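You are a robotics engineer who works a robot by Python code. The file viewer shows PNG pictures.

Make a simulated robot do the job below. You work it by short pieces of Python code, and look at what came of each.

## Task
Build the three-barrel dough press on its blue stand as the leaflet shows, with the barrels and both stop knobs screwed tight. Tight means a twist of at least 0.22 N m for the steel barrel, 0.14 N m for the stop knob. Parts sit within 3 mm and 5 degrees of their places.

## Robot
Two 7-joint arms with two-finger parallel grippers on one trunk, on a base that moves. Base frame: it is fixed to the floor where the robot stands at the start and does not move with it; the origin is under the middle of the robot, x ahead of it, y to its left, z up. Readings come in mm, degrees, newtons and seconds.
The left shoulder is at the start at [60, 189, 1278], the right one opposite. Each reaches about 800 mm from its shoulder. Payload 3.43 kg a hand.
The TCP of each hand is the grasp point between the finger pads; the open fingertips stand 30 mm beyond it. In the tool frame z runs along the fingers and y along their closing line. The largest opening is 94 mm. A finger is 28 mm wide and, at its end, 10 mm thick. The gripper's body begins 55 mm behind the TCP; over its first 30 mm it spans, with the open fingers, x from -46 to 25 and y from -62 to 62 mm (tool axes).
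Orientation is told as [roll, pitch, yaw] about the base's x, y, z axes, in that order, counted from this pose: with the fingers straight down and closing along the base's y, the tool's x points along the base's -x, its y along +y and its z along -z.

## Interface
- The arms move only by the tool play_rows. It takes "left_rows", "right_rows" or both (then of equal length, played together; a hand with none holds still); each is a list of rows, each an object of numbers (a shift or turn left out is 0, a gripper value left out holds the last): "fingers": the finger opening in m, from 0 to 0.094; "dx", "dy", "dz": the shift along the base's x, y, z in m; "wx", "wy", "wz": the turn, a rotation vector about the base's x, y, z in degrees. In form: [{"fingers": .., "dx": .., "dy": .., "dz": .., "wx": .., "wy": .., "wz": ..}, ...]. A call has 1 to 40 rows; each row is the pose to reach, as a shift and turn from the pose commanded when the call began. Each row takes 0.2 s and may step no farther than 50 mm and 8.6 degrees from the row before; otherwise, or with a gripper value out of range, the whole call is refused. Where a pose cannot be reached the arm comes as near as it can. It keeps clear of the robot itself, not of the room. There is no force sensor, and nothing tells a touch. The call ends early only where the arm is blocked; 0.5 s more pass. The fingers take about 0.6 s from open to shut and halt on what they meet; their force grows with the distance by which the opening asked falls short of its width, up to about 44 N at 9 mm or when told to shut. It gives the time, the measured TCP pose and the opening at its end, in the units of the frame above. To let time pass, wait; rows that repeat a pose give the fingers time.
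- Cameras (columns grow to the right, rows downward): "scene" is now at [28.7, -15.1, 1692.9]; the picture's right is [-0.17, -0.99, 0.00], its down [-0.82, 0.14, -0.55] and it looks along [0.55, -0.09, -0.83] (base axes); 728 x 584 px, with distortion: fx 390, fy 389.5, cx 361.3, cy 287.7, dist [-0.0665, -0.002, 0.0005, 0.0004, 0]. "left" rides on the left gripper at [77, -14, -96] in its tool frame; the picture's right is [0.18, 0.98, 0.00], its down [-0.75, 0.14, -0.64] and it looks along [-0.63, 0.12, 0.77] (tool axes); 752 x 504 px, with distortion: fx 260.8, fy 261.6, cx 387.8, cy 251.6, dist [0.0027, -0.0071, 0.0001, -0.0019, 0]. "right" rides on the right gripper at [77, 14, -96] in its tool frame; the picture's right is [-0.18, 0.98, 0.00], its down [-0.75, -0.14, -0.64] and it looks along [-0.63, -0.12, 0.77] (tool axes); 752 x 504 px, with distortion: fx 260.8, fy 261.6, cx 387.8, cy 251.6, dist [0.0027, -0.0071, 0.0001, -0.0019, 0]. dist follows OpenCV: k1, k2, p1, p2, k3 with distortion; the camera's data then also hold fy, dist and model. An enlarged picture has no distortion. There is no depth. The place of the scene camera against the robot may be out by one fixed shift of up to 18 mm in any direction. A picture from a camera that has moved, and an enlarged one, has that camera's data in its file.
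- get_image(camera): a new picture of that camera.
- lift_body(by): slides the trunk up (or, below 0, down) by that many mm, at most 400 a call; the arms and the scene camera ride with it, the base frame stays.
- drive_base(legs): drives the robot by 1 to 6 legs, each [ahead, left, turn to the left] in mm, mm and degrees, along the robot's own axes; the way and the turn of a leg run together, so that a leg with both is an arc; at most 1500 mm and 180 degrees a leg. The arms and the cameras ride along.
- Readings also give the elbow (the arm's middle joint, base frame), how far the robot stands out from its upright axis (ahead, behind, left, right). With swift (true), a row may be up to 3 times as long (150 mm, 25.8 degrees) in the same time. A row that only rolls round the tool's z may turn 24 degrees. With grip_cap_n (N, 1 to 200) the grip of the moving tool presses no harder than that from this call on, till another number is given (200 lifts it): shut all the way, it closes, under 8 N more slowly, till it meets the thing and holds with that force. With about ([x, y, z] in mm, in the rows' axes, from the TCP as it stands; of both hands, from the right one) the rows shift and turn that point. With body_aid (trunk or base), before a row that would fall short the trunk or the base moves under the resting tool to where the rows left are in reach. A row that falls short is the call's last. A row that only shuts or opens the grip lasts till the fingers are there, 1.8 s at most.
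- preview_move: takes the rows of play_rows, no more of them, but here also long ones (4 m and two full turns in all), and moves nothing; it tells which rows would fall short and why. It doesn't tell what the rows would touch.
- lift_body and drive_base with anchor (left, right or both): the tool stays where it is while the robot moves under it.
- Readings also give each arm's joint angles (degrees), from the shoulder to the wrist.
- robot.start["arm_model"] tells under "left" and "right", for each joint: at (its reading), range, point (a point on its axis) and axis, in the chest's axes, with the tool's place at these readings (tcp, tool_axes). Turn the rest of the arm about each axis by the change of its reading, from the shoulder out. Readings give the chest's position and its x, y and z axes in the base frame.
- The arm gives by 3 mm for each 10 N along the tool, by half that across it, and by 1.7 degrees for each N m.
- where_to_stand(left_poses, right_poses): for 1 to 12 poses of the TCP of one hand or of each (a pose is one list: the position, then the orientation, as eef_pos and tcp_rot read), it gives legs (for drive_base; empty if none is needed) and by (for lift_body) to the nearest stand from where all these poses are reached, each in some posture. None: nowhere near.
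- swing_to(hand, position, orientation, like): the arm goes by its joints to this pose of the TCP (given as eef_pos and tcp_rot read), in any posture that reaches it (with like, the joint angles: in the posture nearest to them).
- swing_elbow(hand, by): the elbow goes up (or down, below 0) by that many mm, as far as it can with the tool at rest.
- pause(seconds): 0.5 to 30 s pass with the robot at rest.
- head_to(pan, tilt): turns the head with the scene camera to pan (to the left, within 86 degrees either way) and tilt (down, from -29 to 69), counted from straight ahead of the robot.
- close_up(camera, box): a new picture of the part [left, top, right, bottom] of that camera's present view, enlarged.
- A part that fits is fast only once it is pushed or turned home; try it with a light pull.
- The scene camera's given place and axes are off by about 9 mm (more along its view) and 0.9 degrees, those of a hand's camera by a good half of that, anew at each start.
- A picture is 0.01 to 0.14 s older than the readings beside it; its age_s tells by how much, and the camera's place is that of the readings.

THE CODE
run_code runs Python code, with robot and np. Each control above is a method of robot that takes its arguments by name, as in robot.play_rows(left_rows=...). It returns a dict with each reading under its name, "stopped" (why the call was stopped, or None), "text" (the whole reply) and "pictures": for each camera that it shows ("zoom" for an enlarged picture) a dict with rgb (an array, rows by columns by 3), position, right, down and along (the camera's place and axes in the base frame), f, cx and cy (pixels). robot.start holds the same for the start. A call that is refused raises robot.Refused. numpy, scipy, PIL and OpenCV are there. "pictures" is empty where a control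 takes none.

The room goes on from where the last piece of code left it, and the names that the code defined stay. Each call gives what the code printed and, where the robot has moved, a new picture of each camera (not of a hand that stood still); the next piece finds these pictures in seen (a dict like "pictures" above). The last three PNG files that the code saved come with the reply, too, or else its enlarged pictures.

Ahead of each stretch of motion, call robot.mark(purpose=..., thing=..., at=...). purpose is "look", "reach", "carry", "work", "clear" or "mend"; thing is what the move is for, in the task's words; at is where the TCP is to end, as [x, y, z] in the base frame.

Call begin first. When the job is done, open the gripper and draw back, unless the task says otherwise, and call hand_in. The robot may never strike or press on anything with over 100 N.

Request:
begin()

```text
The code runs in /workdir/runs/start0.
t: 0.0
left_eef_pos: [399.5, 107.6, 1100.2]
left_tcp_rot: [0.0, 0.1, 0.1]
left_width: 94.0
left_joint angles: [-13.5, 20.6, 19.8, 110.3, 0.0, 29.3, 13.5]
left_elbow: [238.0, 142.6, 1528.3]
right_eef_pos: [302.9, -176.7, 1059.7]
right_tcp_rot: [0.0, 0.1, 0.0]
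right_width: 94.3
right_joint angles: [-3.0, 1.7, 44.7, 119.9, 0.0, 13.8, 3.0]
right_elbow: [200.6, -181.4, 1524.1]
trunk travel left (down, up): [-850.0, 140.0]
robot x, y, heading: [-1.1, -1.0, 0.1]
stands out: [449.0, 230.0, 268.0, 258.0]
chest position: [2.6, -1.1, 1278.6]
chest axes: [[1.0, 0.0, -0.0012], [0.0, 1.0, 0.0002], [0.0012, -0.0002, 1.0]]
head pan, tilt: [-9.6, 56.2]
at 0 s; pictures: scene, right, left
```

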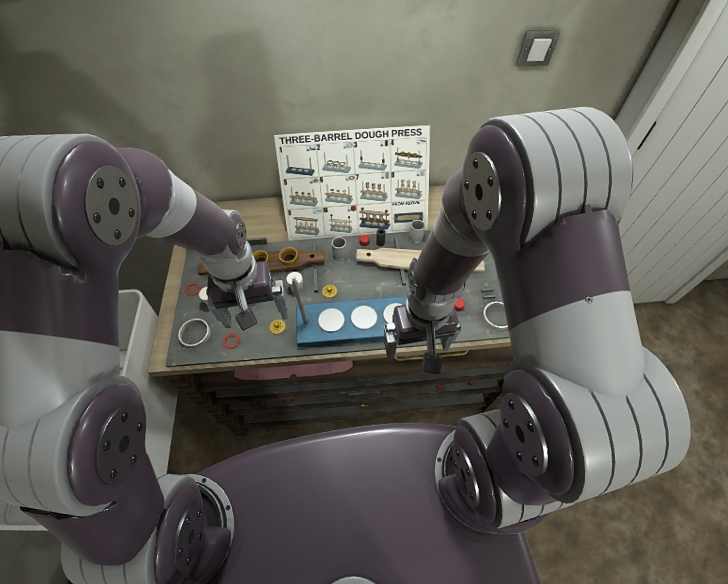

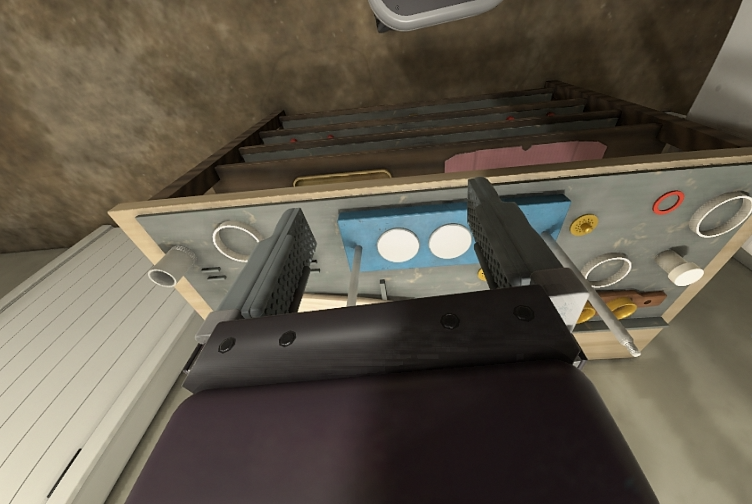

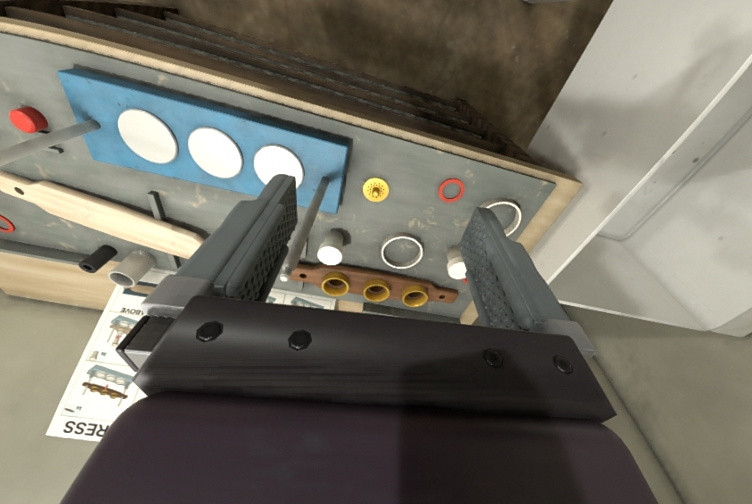

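```python
from PIL import Image
import cv2, json
print(robot.start.keys())
def save(p,name):
    Image.fromarray(p['rgb'].astype(np.uint8)).save(name)
r=robot.close_up(camera='scene',box=[265,115,445,255])
print(r.keys(), r['pictures'].keys())
print({k:v for k,v in r['pictures']['zoom'].items() if k!='rgb'}, r['pictures']['zoom']['rgb'].shape)
print(robot.start['arm_model'])
```

```text
dict_keys(['stopped', 'text', 't', 'left_eef_pos', 'left_tcp_rot', 'left_width', 'left_joint angles', 'left_elbow', 'right_eef_pos', 'right_tcp_rot', 'right_width', 'right_joint angles', 'right_elbow', 'trunk travel left (down, up)', 'robot x, y, heading', 'stands out', 'chest position', 'chest axes', 'head pan, tilt', 'pictures', 'arm_model'])
dict_keys(['stopped', 'text', '3.97 times; it has an f, cx and cy of its own', 'pictures']) dict_keys(['zoom'])
{'position': array([  28.7,  -15.1, 1692.9]), 'right': array([-0.1676, -0.9859,  0.    ]), 'down': array([-0.8201,  0.1394, -0.5549]), 'along': array([ 0.5471, -0.093 , -0.8319]), 'f': 1549.0, 'cx': 389.8, 'cy': 705.4, 'age_s': 0.128} (581, 728, 3)
{'left': {'at': [-13.48, 20.63, 19.81, 110.27, -0.01, 29.27, 13.49], 'range': [[-129.0, 129.0], [-18.0, 155.0], [-26.0, 95.0], [2.0, 147.0], [-164.0, 164.0], [-115.0, 55.0], [-172.0, 172.0]], 'point': [[58.6, 189.1, -99.6], [58.4, 189.1, 0.4], [112.7, 176.1, 149.1], [238.3, 146.0, 247.6], [309.0, 129.0, 189.1], [396.7, 108.0, 28.8], [396.8, 108.0, -41.2]], 'axis': [[-0.0012, 0.0002, 1.0], [0.2331, 0.9725, 0.0001], [0.2331, 0.9725, 0.0001], [0.2331, 0.9725, 0.0001], [-0.4767, 0.1142, 0.8716], [0.2333, 0.9724, 0.0002], [-0.0014, 0.0002, 1.0]], 'slides': [False, False, False, False, False, False, False], 'tcp': [397.0, 108.0, -176.2], 'tool_axes': [[-1.0, 0.0, -0.0014], [0.0, 1.0, -0.0002], [0.0014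, -0.0002, -1.0]]}, 'right': {'at': [-2.97, 1.66, 44.69, 119.9, -0.02, 13.75, 2.98], 'range': [[-129.0, 129.0], [-18.0, 155.0], [-26.0, 95.0], [2.0, 147.0], [-164.0, 164.0], [-115.0, 55.0], [-172.0, 172.0]], 'point': [[58.6, -188.6, -99.5], [58.4, -188.6, 0.5], [62.8, -188.3, 159.2], [201.3, -181.1, 243.9], [255.6, -178.3, 168.1], [299.5, -176.1, -10.5], [299.6, -176.1, -80.5]], 'axis': [[0.0012, -0.0002, -1.0], [-0.0518, 0.9987, -0.0003], [-0.0518, 0.9987, -0.0003], [-0.0518, 0.9987, -0.0003], [0.2386, 0.0121, -0.971], [-0.0521, 0.9986, -0.0003], [0.0013, -0.0003, -1.0]], 'slides': [False, False, False, False, False, False, False], 'tcp': [299.8, -176.1, -215.5], 'tool_axes': [[-1.0, -0.0001, -0.0013], [-0.0001, 1.0, -0.0003], [0.0013, -0.0003, -1.0]]}}
at 0 s; pictures: 002_zoom.png
```

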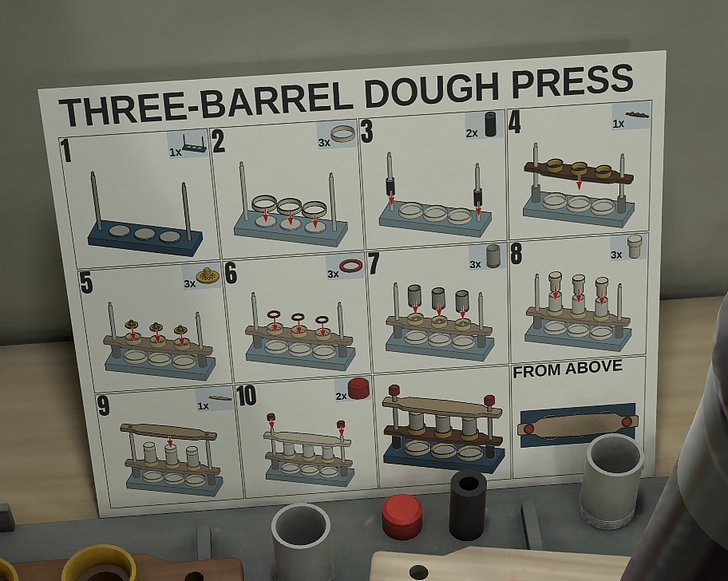

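```python
for i,b in enumerate([[275,140,365,212],[350,135,440,207],[280,175,370,247]]):
    r=robot.close_up(camera='scene',box=b)
```

```text
at 0 s; pictures: 003_zoom.png, 004_zoom.png, 005_zoom.png
```

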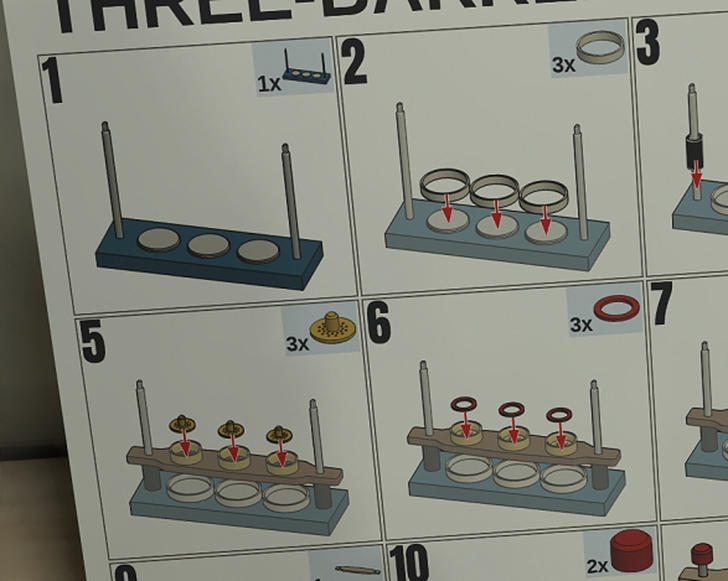

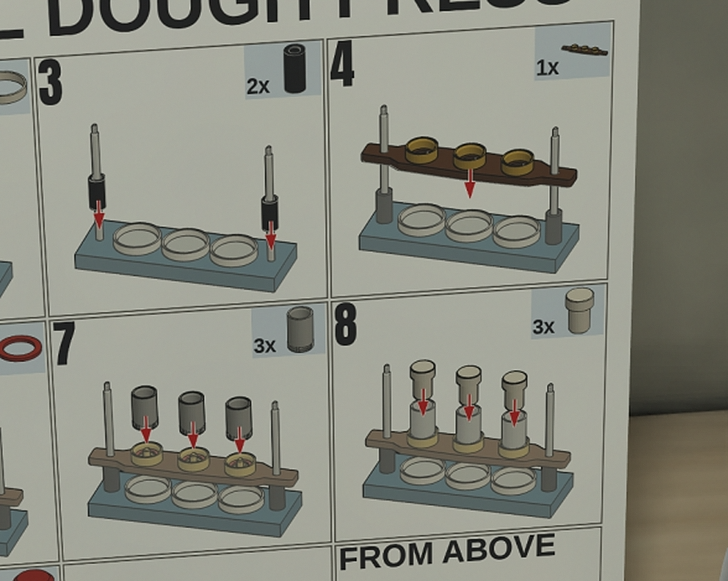

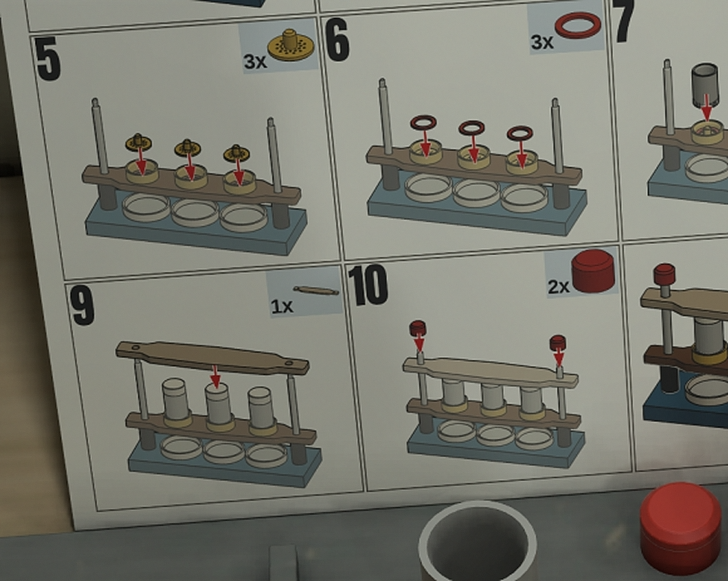

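```python
for i,b in enumerate([[345,172,435,244],[160,230,340,375],[320,215,520,375]]):
    r=robot.close_up(camera='scene',box=b)
```

```text
at 0 s; pictures: 006_zoom.png, 007_zoom.png, 008_zoom.png
```

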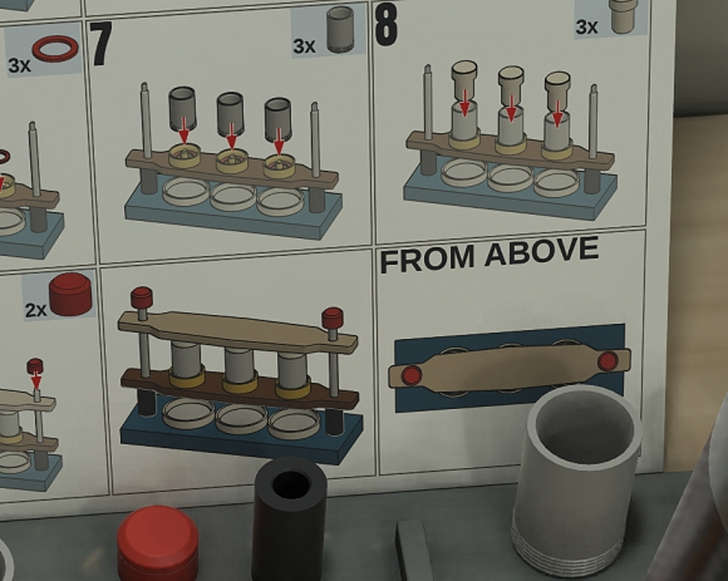

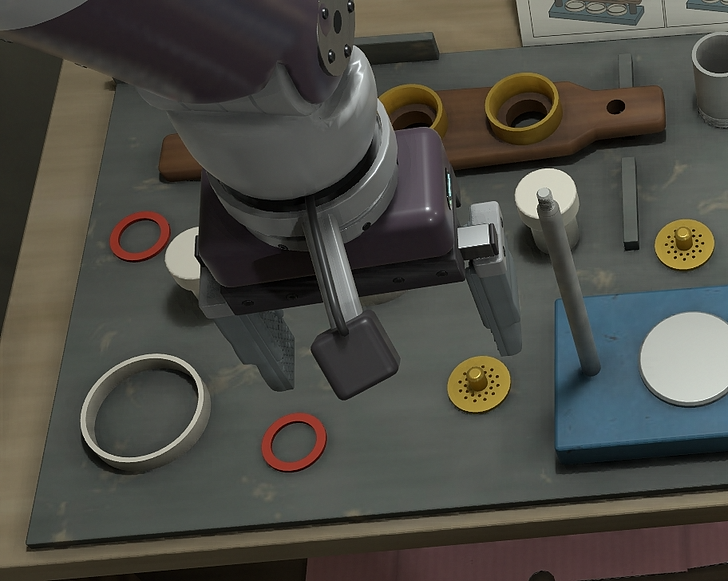

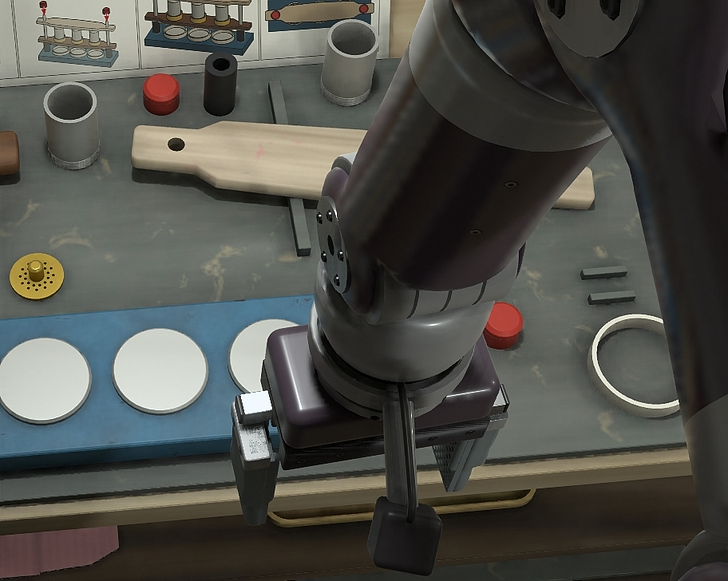

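```python
S0={c:robot.start['pictures'][c] for c in robot.start['pictures']}
for c in S0: print(c,{k:v for k,v in S0[c].items() if k!='rgb'})
robot.close_up(camera='right',box=[100,170,370,350])
robot.close_up(camera='right',box=[500,160,752,360])
robot.close_up(camera='left',box=[280,130,580,340])
```

```text
scene {'position': array([  28.7,  -15.1, 1692.9]), 'right': array([-0.1676, -0.9859,  0.    ]), 'down': array([-0.8201,  0.1394, -0.5549]), 'along': array([ 0.5471, -0.093 , -0.8319]), 'f': 390.0, 'cx': 361.3, 'cy': 287.7, 'fy': 389.5, 'dist': array([-0.0665, -0.002 ,  0.0005,  0.0004,  0.    ]), 'model': 'radial', 'age_s': 0.128}
right {'position': array([ 225. , -160.7, 1157.5]), 'right': array([1.830e-01, 9.831e-01, 8.000e-04]), 'down': array([ 0.7542, -0.141 ,  0.6413]), 'along': array([ 0.6306, -0.1167, -0.7673]), 'f': 260.8, 'cx': 387.8, 'cy': 251.6, 'fy': 261.6, 'dist': array([ 0.0027, -0.0071,  0.0001, -0.0019,  0.    ]), 'model': 'radial', 'age_s': 0.112}
left {'position': array([ 322.7,   92.7, 1196.5]), 'right': array([-1.829e-01,  9.831e-01,  2.000e-04]), 'down': array([0.7545, 0.1402, 0.6411]), 'along': array([ 0.6303,  0.1175, -0.7674]), 'f': 260.8, 'cx': 387.8, 'cy': 251.6, 'fy': 261.6, 'dist': array([ 0.0027, -0.0071,  0.0001, -0.0019,  0.    ]), 'model': 'radial', 'age_s': 0.116}
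at 0 s; pictures: 009_zoom.png, 010_zoom.png, 011_zoom.png
```

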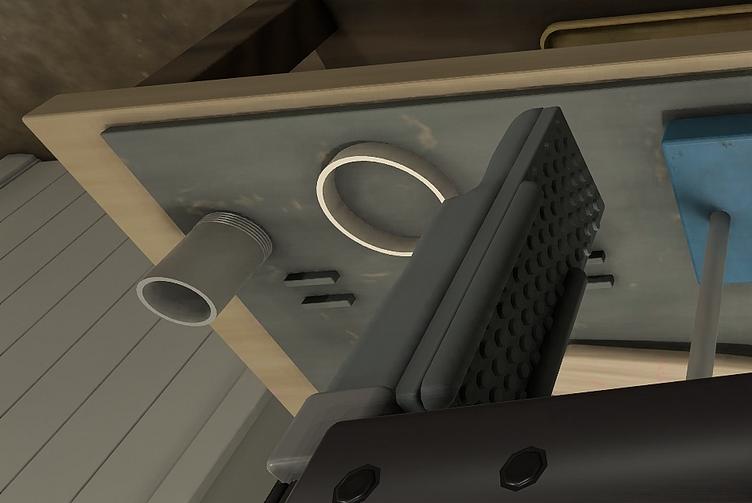

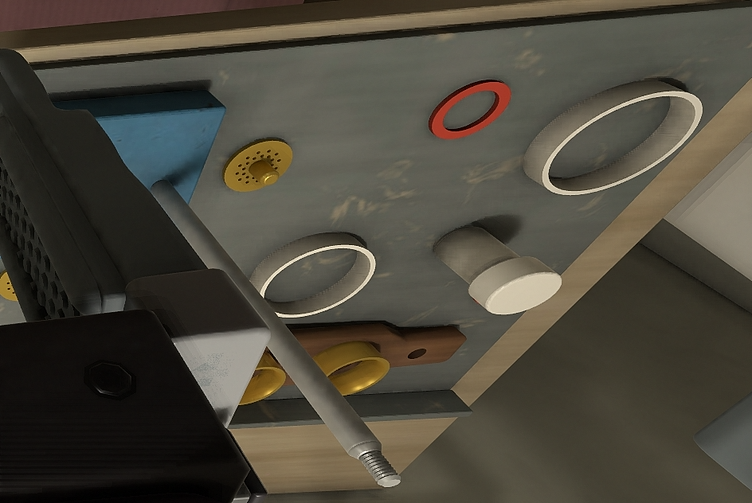

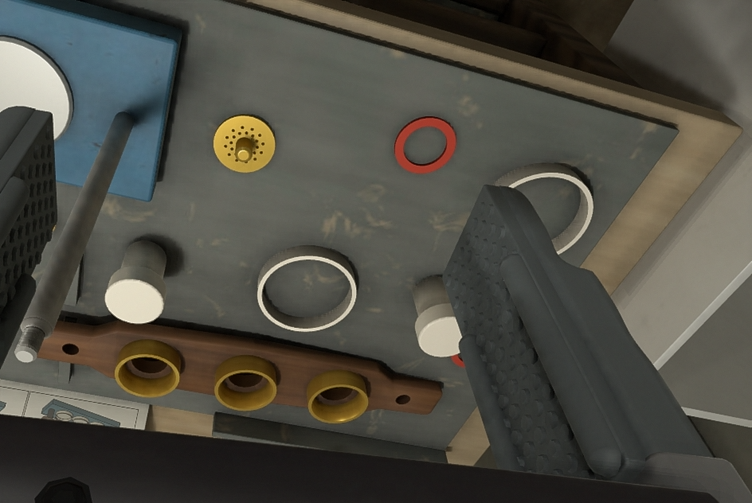

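```python
lib = r'''
import numpy as np, cv2
from PIL import Image, ImageDraw
from scipy.spatial.transform import Rotation as Rot
from scipy.optimize import least_squares
np.set_printoptions(precision=2,suppress=True,linewidth=160)
def Kof(p):
    return np.array([[p['f'],0,p['cx']],[0,p.get('fy',p['f']),p['cy']],[0,0,1.]])
def Dof(p):
    return np.array(p['dist'],float) if 'dist' in p else np.zeros(5)
def Rof(p):
    M=np.array([p['right'],p['down'],p['along']],float).T
    u,s,vt=np.linalg.svd(M); return u@vt
def proj(p,P):
    P=np.atleast_2d(np.array(P,float))
    c=(P-p['position'])@Rof(p)
    x=c[:,0]/c[:,2]; y=c[:,1]/c[:,2]
    k1,k2,p1,p2,k3=Dof(p); r2=x*x+y*y
    f=1+k1*r2+k2*r2*r2+k3*r2**3
    xd=x*f+2*p1*x*y+p2*(r2+2*x*x); yd=y*f+p1*(r2+2*y*y)+2*p2*x*y
    K=Kof(p)
    return np.stack([K[0,0]*xd+K[0,2],K[1,1]*yd+K[1,2]],1)
def ray(p,uv):
    uv=np.atleast_2d(np.array(uv,float))
    n=cv2.undistortPointsIter(uv.reshape(-1,1,2),Kof(p),Dof(p),None,None,(3,50,1e-9)).reshape(-1,2)
    d=np.c_[n,np.ones(len(n))]@Rof(p).T
    return d/np.linalg.norm(d,axis=1,keepdims=True)
def hit(p,uv,z):
    d=ray(p,uv); o=np.array(p['position'],float)
    r=o+d*((z-o[2])/d[:,2])[:,None]
    return r[0] if np.ndim(uv)==1 else r
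def tri(obs):
    A=np.zeros((3,3));b=np.zeros(3);L=[]
    for p,uv in obs:
        d=ray(p,uv)[0];o=np.array(p['position'],float)
        M=np.eye(3)-np.outer(d,d);A+=M;b+=M@o;L.append((M,o))
    X=np.linalg.solve(A,b)
    return X,[round(float(np.linalg.norm(M@(X-o))),2) for M,o in L]
R0=np.array([[-1,0,0],[0,1,0],[0,0,-1.]])
def Rtool(rpy):
    return Rot.from_euler('xyz',rpy,degrees=True).as_matrix()@R0
def rpy_of(R):
    return Rot.from_matrix(R@R0.T).as_euler('xyz',degrees=True)
def save(p,name):
    a=p['rgb'] if isinstance(p,dict) else p
    Image.fromarray(np.asarray(a).astype(np.uint8)).save(name)
'''
open('lib.py','w').write(lib)
exec(lib)
sc,L,R=S0['scene'],S0['left'],S0['right']
print('die1',tri([(sc,(277.7,327)),(L,(376,189.5)),(R,(585,224.5))]))
print('gasket1',tri([(sc,(232,341)),(L,(451,190)),(R,(668.5,203))]))
print('disc mid',tri([(sc,(364,317)),(L,(215.5,153)),(R,(450,241))]))
print('disc right',tri([(L,(147.5,136)),(R,(398,245))]))
print('post L tip',tri([(sc,(294.5,275)),(L,(285,278)),(R,(637,354))]))
print('post L base',tri([(sc,(306,322)),(L,(326,179)),(R,(548,233))]))
robot.close_up(camera='left',box=[0,60,260,300])
robot.close_up(camera='scene',box=[400,250,540,362])
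robot.close_up(camera='scene',box=[280,215,420,327])
```

```text
die1 (array([521.7 , 113.75, 804.86]), [7.31, 5.01, 3.24])
gasket1 (array([502.45, 233.57, 802.43]), [5.93, 4.54, 1.46])
disc mid (array([ 489.67, -108.04,  842.16]), [11.21, 4.91, 7.32])
disc right (array([ 476.98, -191.76,  842.08]), [2.41, 2.41])
post L tip (array([ 511.69,   37.97, 1029.13]), [8.54, 6.91, 4.56])
post L base (array([502.98,  38.08, 837.73]), [9.44, 5.39, 5.01])
at 0 s; pictures: 012_zoom.png, 013_zoom.png, 014_zoom.png
```

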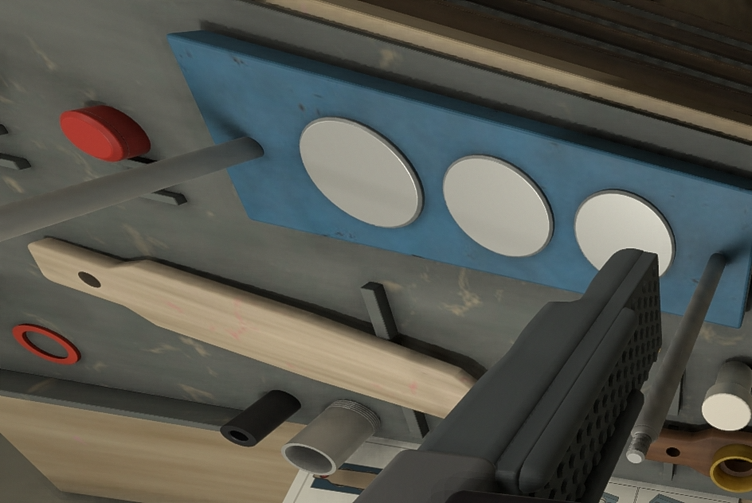

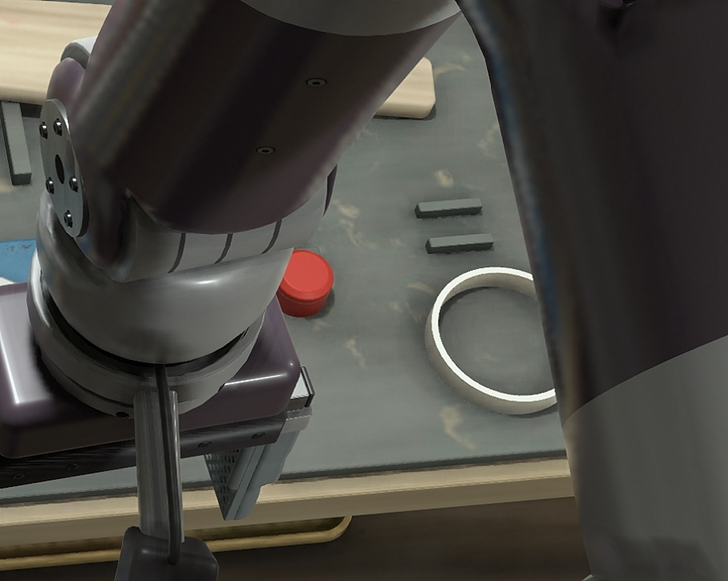

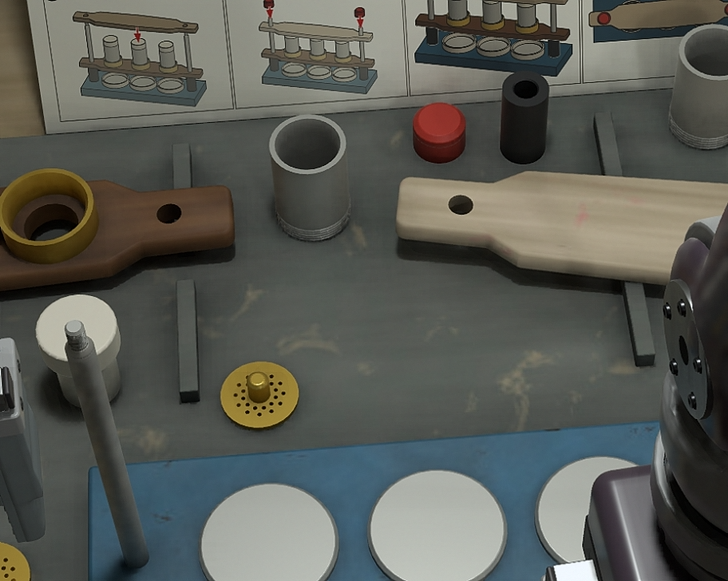

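```python
def ortho(p,z,x0=330,x1=900,y0=-720,y1=420,s=1.0):
    ys=np.arange(y1,y0,-1/s); xs=np.arange(x1,x0,-1/s)
    Y,X=np.meshgrid(ys,xs)
    P=np.stack([X.ravel(),Y.ravel(),np.full(X.size,z)],1)
    uv=proj(p,P).astype(np.float32)
    behind=((P-p['position'])@Rof(p))[:,2]<=1
    uv[behind]=-1
    im=cv2.remap(p['rgb'].astype(np.uint8),uv[:,0].reshape(X.shape),uv[:,1].reshape(X.shape),cv2.INTER_CUBIC)
    im=np.ascontiguousarray(im)
    return im
def grid(im,x0,x1,y0,y1,s,step=100):
    for x in range(int(np.ceil(x0/step)*step),int(x1),step):
        r=int((x1-x)*s); cv2.line(im,(0,r),(im.shape[1],r),(0,255,255),1); cv2.putText(im,str(x),(2,r-2),0,0.4,(0,255,255),1)
    for y in range(int(np.ceil(y0/step)*step),int(y1),step):
        c=int((y1-y)*s); cv2.line(im,(c,0),(c,im.shape[0]),(0,255,255),1); cv2.putText(im,str(y),(c+2,12),0,0.4,(0,255,255),1)
    return im
for n,p in (('s',sc),('l',L),('r',R)):
    save(grid(ortho(p,800),330,900,-720,420,1),f'o_{n}.png')
```

```text
at 0 s; pictures: o_s.png, o_l.png, o_r.png
```

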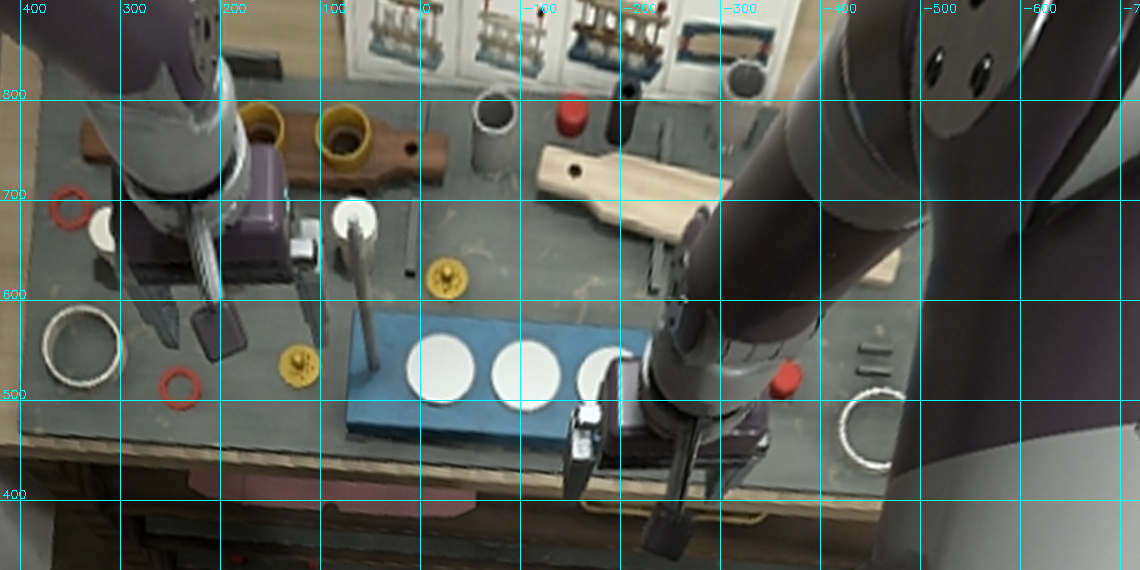

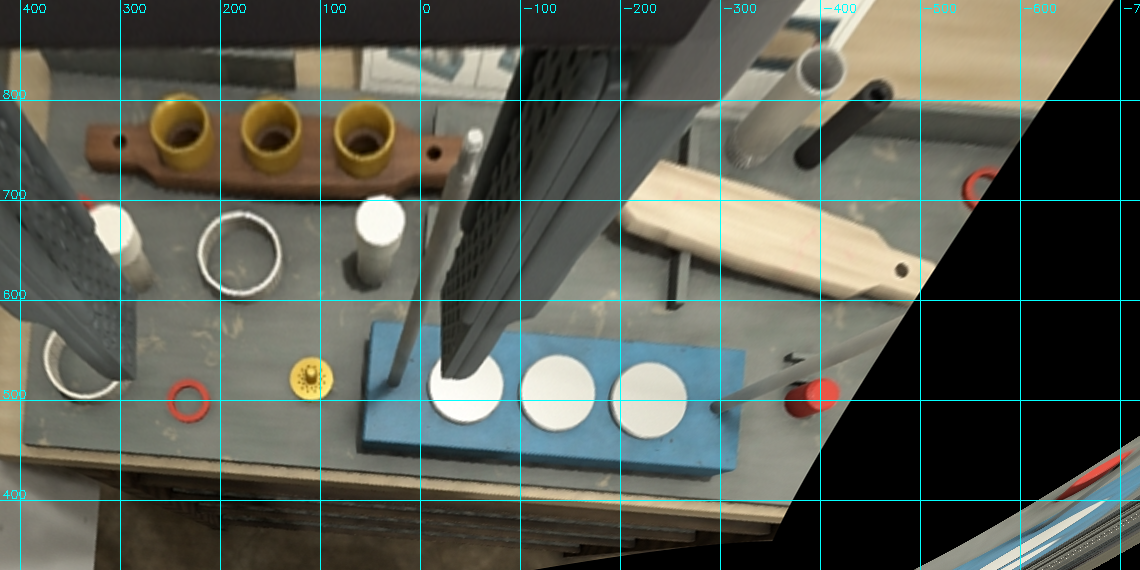

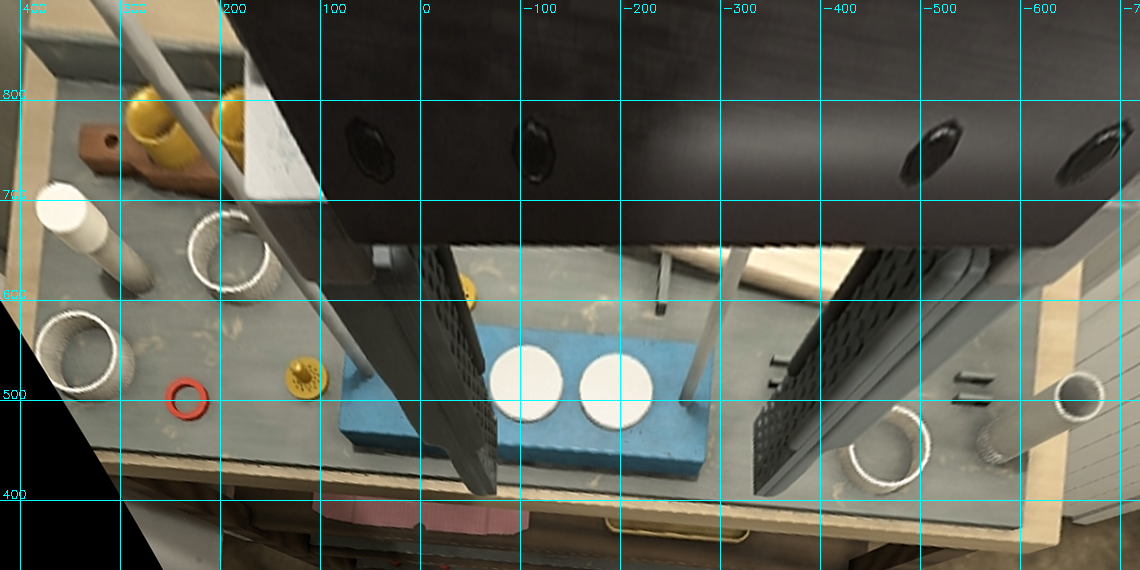

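```python
import time
def wts(**k):
    try:
        r=robot.where_to_stand(**k); print(r['text'])
    except robot.Refused as e: print('refused',e)
wts(left_poses=[[545,330,835,0,0,0],[640,185,835,0,0,0],[735,165,850,0,0,90],[685,345,832,0,0,0],[490,-108,1100,0,0,90],[490,-108,870,0,0,90]],
    right_poses=[[455,-460,835,0,0,0],[760,-200,860,0,0,0],[745,-390,860,0,0,0],[712,-565,832,0,0,0],[490,-108,1100,0,0,90],[490,-108,870,0,0,90]])
wts(left_poses=[[545,330,835,0,0,0],[640,185,835,0,0,0],[735,165,850,0,0,90],[685,345,832,0,0,0],[490,-108,1100,0,0,90],[490,-108,870,0,0,90]])
wts(right_poses=[[455,-460,835,0,0,0],[760,-200,860,0,0,0],[745,-390,860,0,0,0],[712,-565,832,0,0,0],[490,-108,1100,0,0,90],[490,-108,870,0,0,90]])
for z in (0,100,200,300): print(z,hit(R,(440,29),z),hit(R,(375,10),z), hit(R,(500,3),z))
print('bench feet',hit(R,(284,112),0),hit(R,(548,82),0))
robot.close_up(camera='right',box=[250,0,600,230])
robot.close_up(camera='left',box=[100,0,752,330])
```

```text
legs: None
by: None
legs: [[150.0, 0.0, 0.0], [0.0, 0.0, -15.0]]
by: -100.0
legs: [[150.0, -450.0, 0.0], [0.0, 0.0, 90.0]]
by: -100.0
0 [245.95  17.54   0.  ] [ 159.71 -188.7     0.  ] [214.97 213.53   0.  ]
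100 [244.14   2.14 100.  ] [ 165.35 -186.28  100.  ] [215.83 181.2  100.  ]
200 [242.33 -13.26 200.  ] [ 170.99 -183.86  200.  ] [216.7  148.87 200.  ]
300 [240.52 -28.66 300.  ] [ 176.63 -181.44  300.  ] [217.57 116.54 300.  ]
bench feet [ 387.71 -610.96    0.  ] [471.61 409.45   0.  ]
at 0 s; pictures: scene, 018_zoom.png, 019_zoom.png
```

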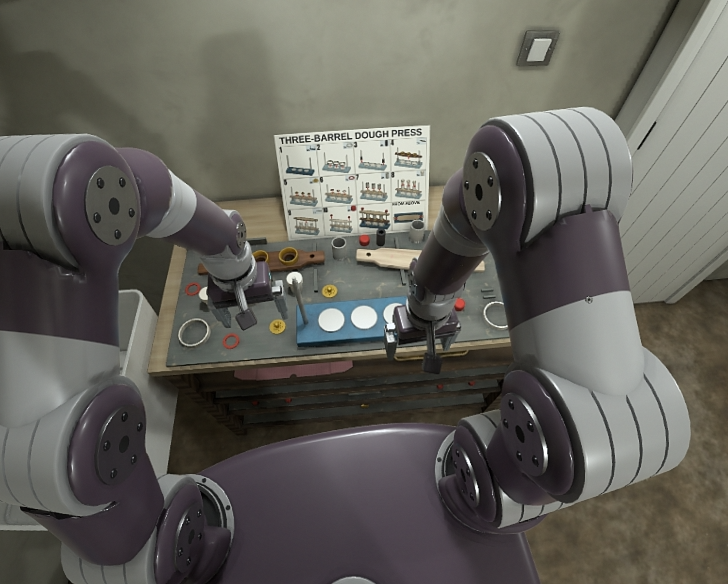

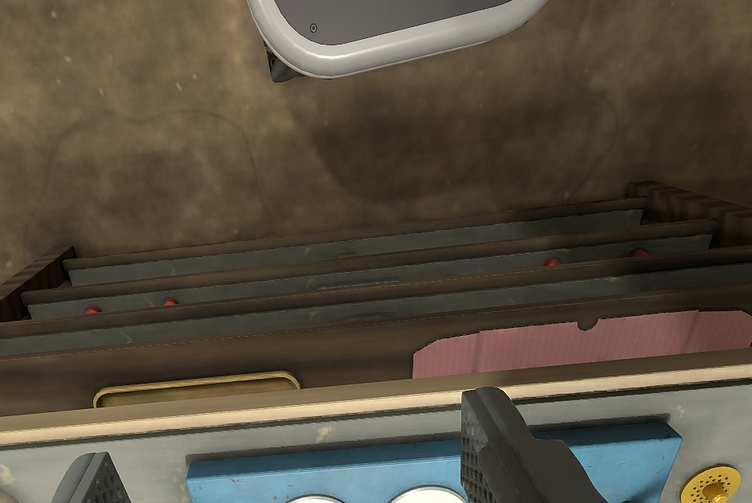

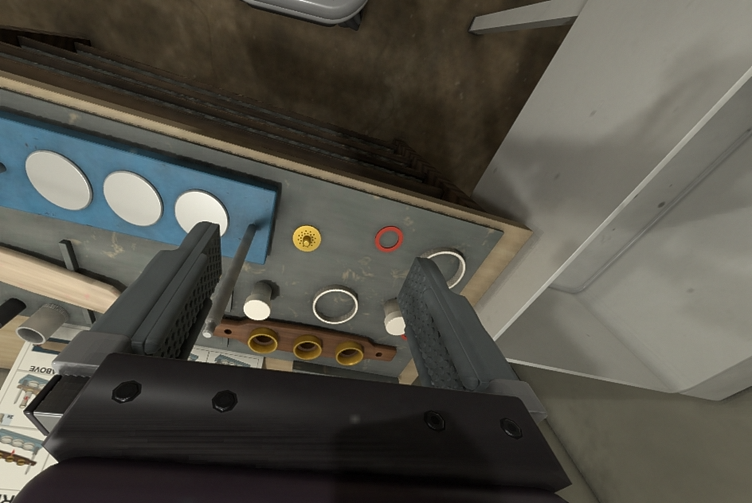

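```python
lib2 = r'''
import pickle, time
from scipy.interpolate import PchipInterpolator
AM=robot.start['arm_model']
ST={k:v for k,v in robot.start.items() if k not in('pictures','arm_model')}
def upd(r):
    for k,v in r.items():
        if k in ST: ST[k]=v
    return r
def meas(h): return np.array(ST[h+'_eef_pos'],float), Rtool(ST[h+'_tcp_rot'])
CMD={}
def sync(*hs):
    for h in hs or ('left','right'):
        p,R_=meas(h); CMD[h]=[p,R_,CMD[h][2] if h in CMD else 94.]
def show(*hs):
    for h in hs or ('left','right'):
        p,R_=meas(h)
        print(h,'meas',p,ST[h+'_tcp_rot'],'w',ST[h+'_width'],'| err',p-CMD[h][0],Rot.from_matrix(R_@CMD[h][1].T).as_rotvec(degrees=True),'| q',ST[h+'_joint angles'])
def fk(h,q):
    m=AM[h];T=np.eye(4);pts=[]
    for i in range(7):
        a=np.array(m['axis'][i]);a=a/np.linalg.norm(a);p=np.array(m['point'][i])
        pts.append(T[:3,:3]@p+T[:3,3])
        Ri=Rot.from_rotvec(a*np.radians(q[i]-m['at'][i])).as_matrix()
        Ti=np.eye(4);Ti[:3,:3]=Ri;Ti[:3,3]=p-Ri@p;T=T@Ti
    return T[:3,:3]@np.array(m['tcp'])+T[:3,3], T[:3,:3]@np.array(m['tool_axes']).T, np.array(pts)
def ik(h,P,Rt,chest=None,heading=0,q0=None):
    C=np.array(ST['chest position'] if chest is None else chest,float)
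    Rc=np.array(ST['chest axes']).T if chest is None else Rot.from_euler('z',heading,degrees=True).as_matrix()
    Pc=Rc.T@(np.array(P,float)-C);Rr=Rc.T@Rt
    rg=np.array(AM[h]['range']);q0=np.clip(np.array(ST[h+'_joint angles'] if q0 is None else q0,float),rg[:,0]+.1,rg[:,1]-.1)
    def f(q):
        p,R_,_=fk(h,q)
        return np.r_[p-Pc,3*Rot.from_matrix(R_@Rr.T).as_rotvec(degrees=True),0.002*(q-q0)]
    s=least_squares(f,q0,bounds=(rg[:,0],rg[:,1]))
    return s.x,np.linalg.norm(s.fun[:3]),np.linalg.norm(s.fun[3:6])/3
def Rz(a): return Rot.from_euler('z',a,degrees=True).as_matrix()
def Ry(yaw,tilt=0): 
    # yaw about z; tilt about the closing axis (+ = fingers swing toward the camera's far side)
    return Rz(yaw)@Rot.from_euler('y',-tilt,degrees=True).as_matrix()@R0
def path(h,wps,v=42.,w=8.0,acc=16.,blend=25.,vend=None,start=None):
    """wps: list of (pos or None, R or None, fingers or None). Returns list of (pos,R,fingers), corners rounded."""
    p,R_,f=start or CMD[h];P=[np.array(p,float)];Rs=[R_];F=[f]
    for wp in wps:
        wp=list(wp)+[None]*(3-len(wp))
        P.append(P[-1] if wp[0] is None else np.array(wp[0],float));Rs.append(Rs[-1] if wp[1] is None else wp[1]);F.append(F[-1] if wp[2] is None else wp[2])
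    dP=[];dQ=[];dF=[];S=[];s=0
    for i in range(len(P)-1):
        rv=Rot.from_matrix(Rs[i+1]@Rs[i].T).as_rotvec()
        Ln=max(np.linalg.norm(P[i+1]-P[i]),np.degrees(np.linalg.norm(rv))*v/w,0.3)
        n=max(2,int(Ln/0.5))
        t=np.arange(n)/n
        dP+=list(P[i]+(P[i+1]-P[i])*t[:,None]);dF+=list(F[i]+(F[i+1]-F[i])*t);S+=list(s+Ln*t);s+=Ln
        dQ+=list((Rot.from_rotvec(rv*t[:,None])*Rot.from_matrix(Rs[i])).as_quat())
    dP.append(P[-1]);dF.append(F[-1]);S.append(s);dQ.append(Rot.from_matrix(Rs[-1]).as_quat())
    dP=np.array(dP);dQ=np.array(dQ);dF=np.array(dF);S=np.array(S)
    for i in range(1,len(dQ)):
        if dQ[i]@dQ[i-1]<0:dQ[i]*=-1
    def at(x):
        b=min(blend,x,s-x)
        xs=x+np.linspace(-b,b,21)
        g=lambda A:np.array([np.interp(xs,S,A[:,k]).mean() for k in range(A.shape[1])])
        return g(dP),Rot.from_quat(g(dQ)).as_matrix(),float(np.interp(x,S,dF))
    # trapezoid speed profile, per row
    xs=np.linspace(0,s,2001);m=(xs[1:]+xs[:-1])/2
    ae=acc if vend is None else vend
    vv=np.minimum(v,np.minimum(np.sqrt(2*acc*m),np.sqrt(2*ae*(s-m))))
    T=np.r_[0,np.cumsum(np.diff(xs)/vv)]
    n=max(1,int(np.ceil(T[-1])))
    return [at(x) for x in np.interp(np.arange(1,n+1)/n*T[-1],T,xs)]
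def torows(h,seq):
    p0,R0_,_=CMD[h];rows=[]
    for p,R_,f in seq:
        d=(p-p0)/1000;rv=Rot.from_matrix(R_@R0_.T).as_rotvec(degrees=True)
        rows.append(dict(dx=float(d[0]),dy=float(d[1]),dz=float(d[2]),wx=float(rv[0]),wy=float(rv[1]),wz=float(rv[2]),fingers=float(np.clip(f,0,94))/1000))
    return rows
def stretch(seq,n): return list(seq)+[seq[-1]]*(n-len(seq))
def play(left=None,right=None,quiet=False,**kw):
    seqs={h:s for h,s in (('left',left),('right',right)) if s}
    n=max(len(s) for s in seqs.values());seqs={h:stretch(s,n) for h,s in seqs.items()}
    for a in range(0,n,40):
        r=upd(robot.play_rows(**{h+'_rows':torows(h,s[a:a+40]) for h,s in seqs.items()},**kw))
        for h,s in seqs.items(): CMD[h]=list(s[min(a+39,n-1)])
        if r['stopped']:
            print('STOPPED',r['stopped']);print(r['text']);sync(*seqs);raise RuntimeError('stopped')
    extra=[l for l in r['text'].split('\n') if not any(l.startswith(k+':') for k in ST)]
    if extra and not quiet: print('  ',extra)
    if not quiet: show(*seqs)
    return r
def prev(left=None,right=None):
    seqs={h:s for h,s in (('left',left),('right',right)) if s}
    n=max(len(s) for s in seqs.values());seqs={h:stretch(s,n) for h,s in seqs.items()}
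    idx=np.unique(np.linspace(0,n-1,min(n,40)).round().astype(int))
    r=robot.preview_move(**{h+'_rows':torows(h,[s[i] for i in idx]) for h,s in seqs.items()});print(n,'rows:',r['text']);return r
def mark(purpose,thing,at): robot.mark(purpose=purpose,thing=thing,at=[float(round(x,1)) for x in at])
'''
open('lib2.py','w').write(lib2); exec(lib2); sync()
ch=[157,-111,1198]
for n,h,P,yaw in [('A','left',[545,330,835],85),('B','left',[640,185,835],85),('car','left',[735,165,850],85),('G2','left',[685,345,832],0),('B1','left',[730,-80,870],0),
   ('hi','left',[490,-108,1100],85),('postL','left',[503,38,1100],0),('discL','left',[497,-24,873],85),('discR','left',[483,-192,873],85),
   ('C','right',[455,-460,835],-95),('S1','right',[755,-205,860],0),('S2','right',[745,-390,860],0),('G3','right',[712,-565,832],0),('K1','right',[762,-162,835],0),('B2','right',[750,-320,870],0),('postR','right',[478,-255,1100],0),('postL','right',[503,38,1100],0)]:
    q,e,a=ik(h,P,Ry(yaw),chest=ch); print(n,h,q.round(0),round(e,1),round(a,1))
sl=path('left',[([400,330,1130],Ry(85))]); sr=path('right',[([300,-350,1100],Ry(-95))])
prev(left=sl,right=sr)
z=robot.close_up(camera='scene',box=[0,230,260,440])
```

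```text
A left [37. 57. 21. 84. -0. 19. 48.] 0.0 0.0
B left [14. 60. 18. 79. -0. 23. 71.] 0.0 0.0
car left [10. 76.  5. 56. -0. 43. 76.] 0.0 0.0
G2 left [ 30.  83.   1.  48.  -0.  47. -30.] 0.0 0.0
B1 left [-17.  76.   3.  54.   0.  47.  17.] 0.0 0.0
hi left [-34.  10.  14. 114.   0.  42. 119.] 0.0 0.0
postL left [ -8.   4.  16. 122.  -0.  38.   8.] 0.0 0.0
discL left [-20.  42.  25. 113.  46.   0.  59.] 0.0 0.0
discR left [-45.  46.  24.  94.   0.  15. 130.] 0.0 0.0
C right [34. 36. 48. 96. 29. -0. 32.] 0.0 0.0
S1 right [-10.  78.   7.  44.   0.  51.  10.] 0.0 0.0
S2 right [ 10.  75.  10.  48.   0.  48. -10.] 0.0 0.0
G3 right [ 28.  96. -12.  41.  -0.  55. -28.] 0.5 0.3
K1 right [-14.  96. -12.  41.   0.  55.  14.] 0.6 0.3
B2 right [ 2. 72. 11. 50.  0. 47. -2.] 0.0 0.0
postR right [-10.  -9.  31. 118.   0.  40.  10.] 0.0 0.0
postL right [-50.  25.  20.  80.   0.  55.  50.] 0.0 0.0
15 rows: every row is in reach
at 0 s; pictures: scene, 022_zoom.png
```

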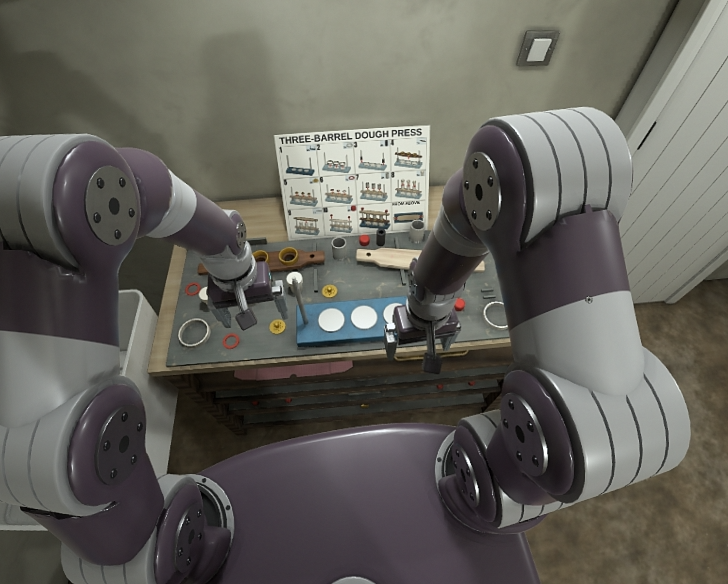

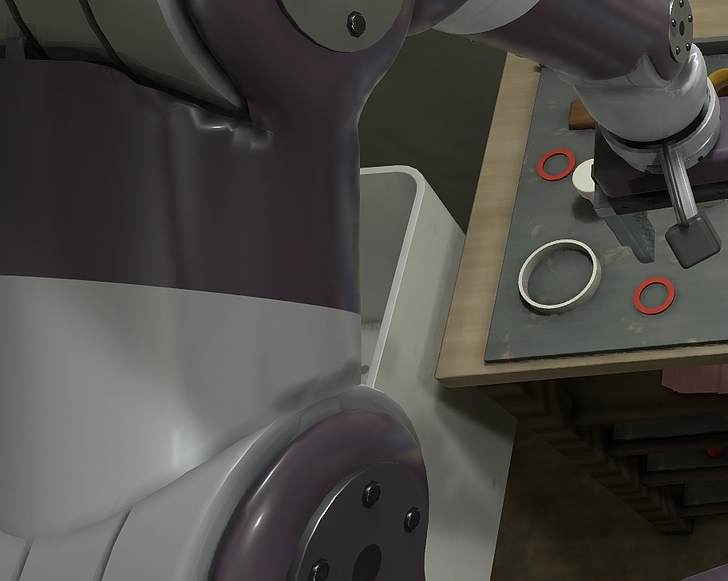

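```python
LOG=[]
def snap(cam,tag,box=None):
    r=robot.get_image(camera=cam) if box is None else robot.close_up(camera=cam,box=[int(round(b)) for b in box])
    upd(r)
    p=dict(r['pictures'][cam if box is None else 'zoom']); p['cam']=cam; p['tag']=tag
    p['st']={k:ST[k] for k in ST if k not in('text','stopped')}
    LOG.append(p); return p
def tiles(cam,tag,n=3,region=None):
    W,H=(728,584) if cam=='scene' else (752,504)
    out=[snap(cam,tag)]
    l,t,r_,b=region or (0,0,W,H)
    w,h=W/n,H/n
    nx=max(1,int(np.ceil((r_-l)/w-1e-6))); ny=max(1,int(np.ceil((b-t)/h-1e-6)))
    for y in np.linspace(t,max(t,b-h),ny):
        for x in np.linspace(l,max(l,r_-w),nx):
            out.append(snap(cam,tag,[x,y,min(W,x+w),min(H,y+h)]))
    return out
V={}
V['l0']=tiles('left','l0',3,(0,20,752,356)); V['r0']=tiles('right','r0',3,(100,150,752,400)); V['s0']=tiles('scene','s0',4,(150,110,520,400))
mark('reach','rings',[400,330,1130])
r=play(left=sl,right=sr)
print(r['text'])
V['l1']=tiles('left','l1',3,(0,0,752,336)); V['r1']=tiles('right','r1',3,(0,0,752,336)); V['s1']=tiles('scene','s1',4,(150,110,520,400))
save(V['s1'][0],'a.png')
```

```text
["left joints allow a turn about the tool's z of: [230.0, -110.0]", "right joints allow a turn about the tool's z of: [110.0, -230.0]"]
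left meas [ 400.   329.7 1129.6] [0.1, 0.0, 85.0] w 94.0 | err [ 0.  -0.3 -0.4] [0.01 0.1  0.  ] | q [22.7, 19.9, 17.2, 106.3, 0.1, 36.6, 62.2]
right meas [ 298.4 -349.8 1100.5] [-0.1, -0.1, -94.9] w 94.3 | err [-1.6  0.2  0.5] [-0.09  0.11  0.1 ] | q [34.1, 3.1, 36.9, 114.2, 0.0, 25.9, 60.9]
t: 4.1
left_eef_pos: [400.0, 329.7, 1129.6]
left_tcp_rot: [0.1, 0.0, 85.0]
left_width: 94.0
left_joint angles: [22.7, 19.9, 17.2, 106.3, 0.1, 36.6, 62.2]
left_elbow: [223.7, 259.0, 1533.6]
right_eef_pos: [298.4, -349.8, 1100.5]
right_tcp_rot: [-0.1, -0.1, -94.9]
right_width: 94.3
right_joint angles: [34.1, 3.1, 36.9, 114.2, 0.0, 25.9, 60.9]
right_elbow: [172.7, -265.4, 1538.4]
left joints allow a turn about the tool's z of: [230.0, -110.0]
right joints allow a turn about the tool's z of: [110.0, -230.0]
trunk travel left (down, up): [-850.0, 140.0]
robot x, y, heading: [-1.1, -1.0, 0.1]
stands out: [463.0, 230.0, 379.0, 402.0]
chest position: [2.5, -0.8, 1278.6]
chest axes: [[1.0, 0.0, -0.0012], [0.0, 1.0, 0.0], [0.0012, 0.0, 1.0]]
head pan, tilt: [-9.6, 56.2]
at 4 s; pictures: scene, right, left, a.png
```

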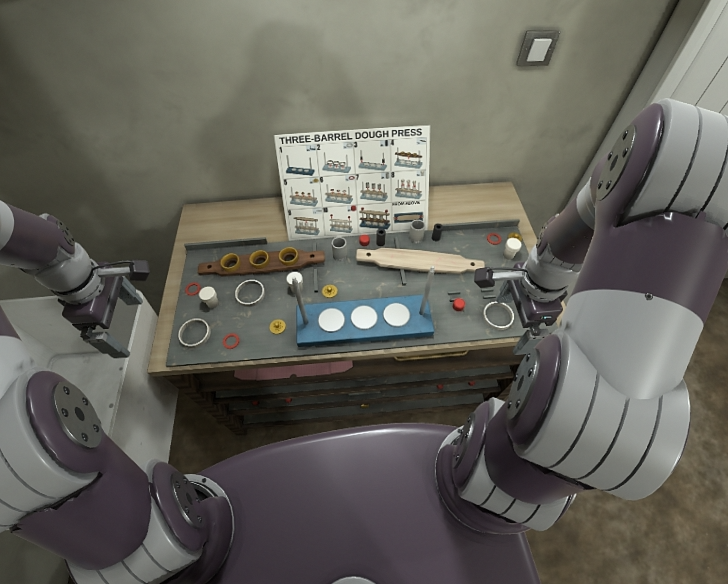

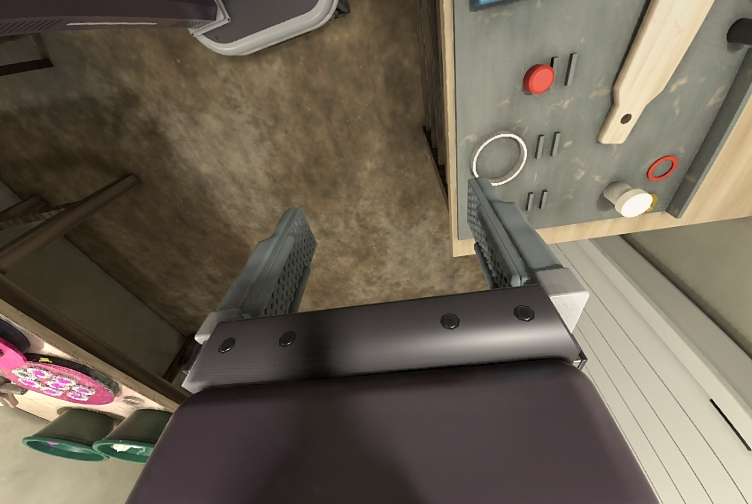

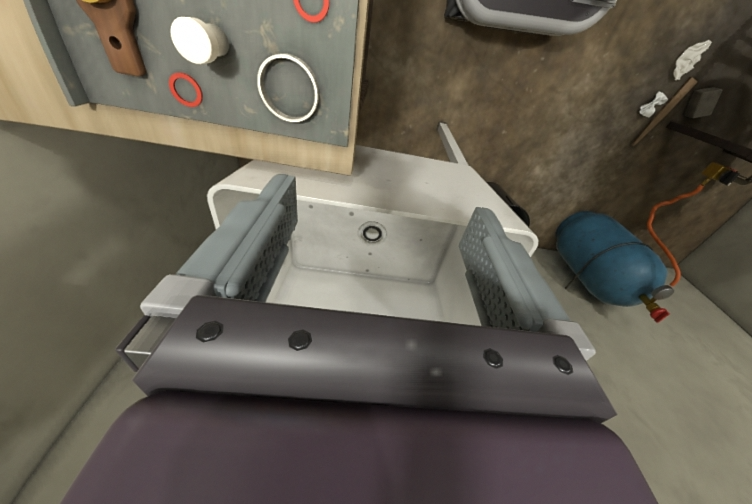

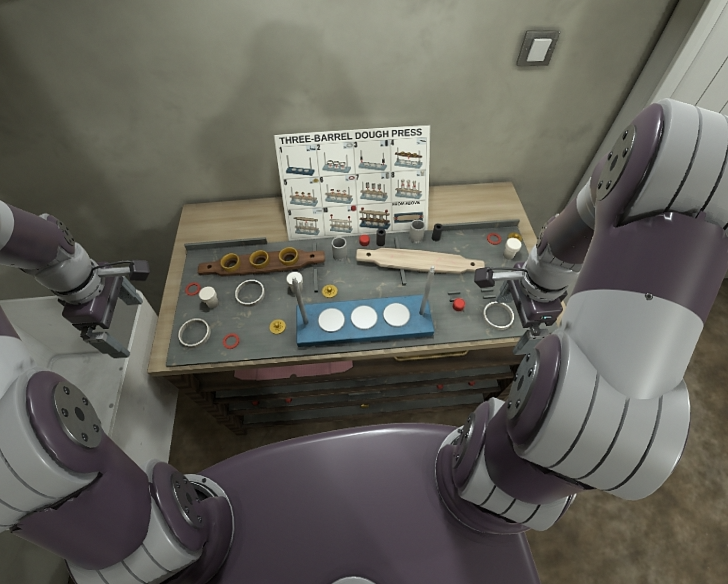

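```python
V['s1']+=tiles('scene','s1',6,(160,210,540,370))[1:]
a=snap('scene','s1',[40,240,190,360]); b=snap('scene','s1',[440,205,575,315]); c=snap('scene','s1',[285,250,445,378])
```

```text
at 4 s; pictures: 077_zoom.png, 078_zoom.png, 079_zoom.png
```

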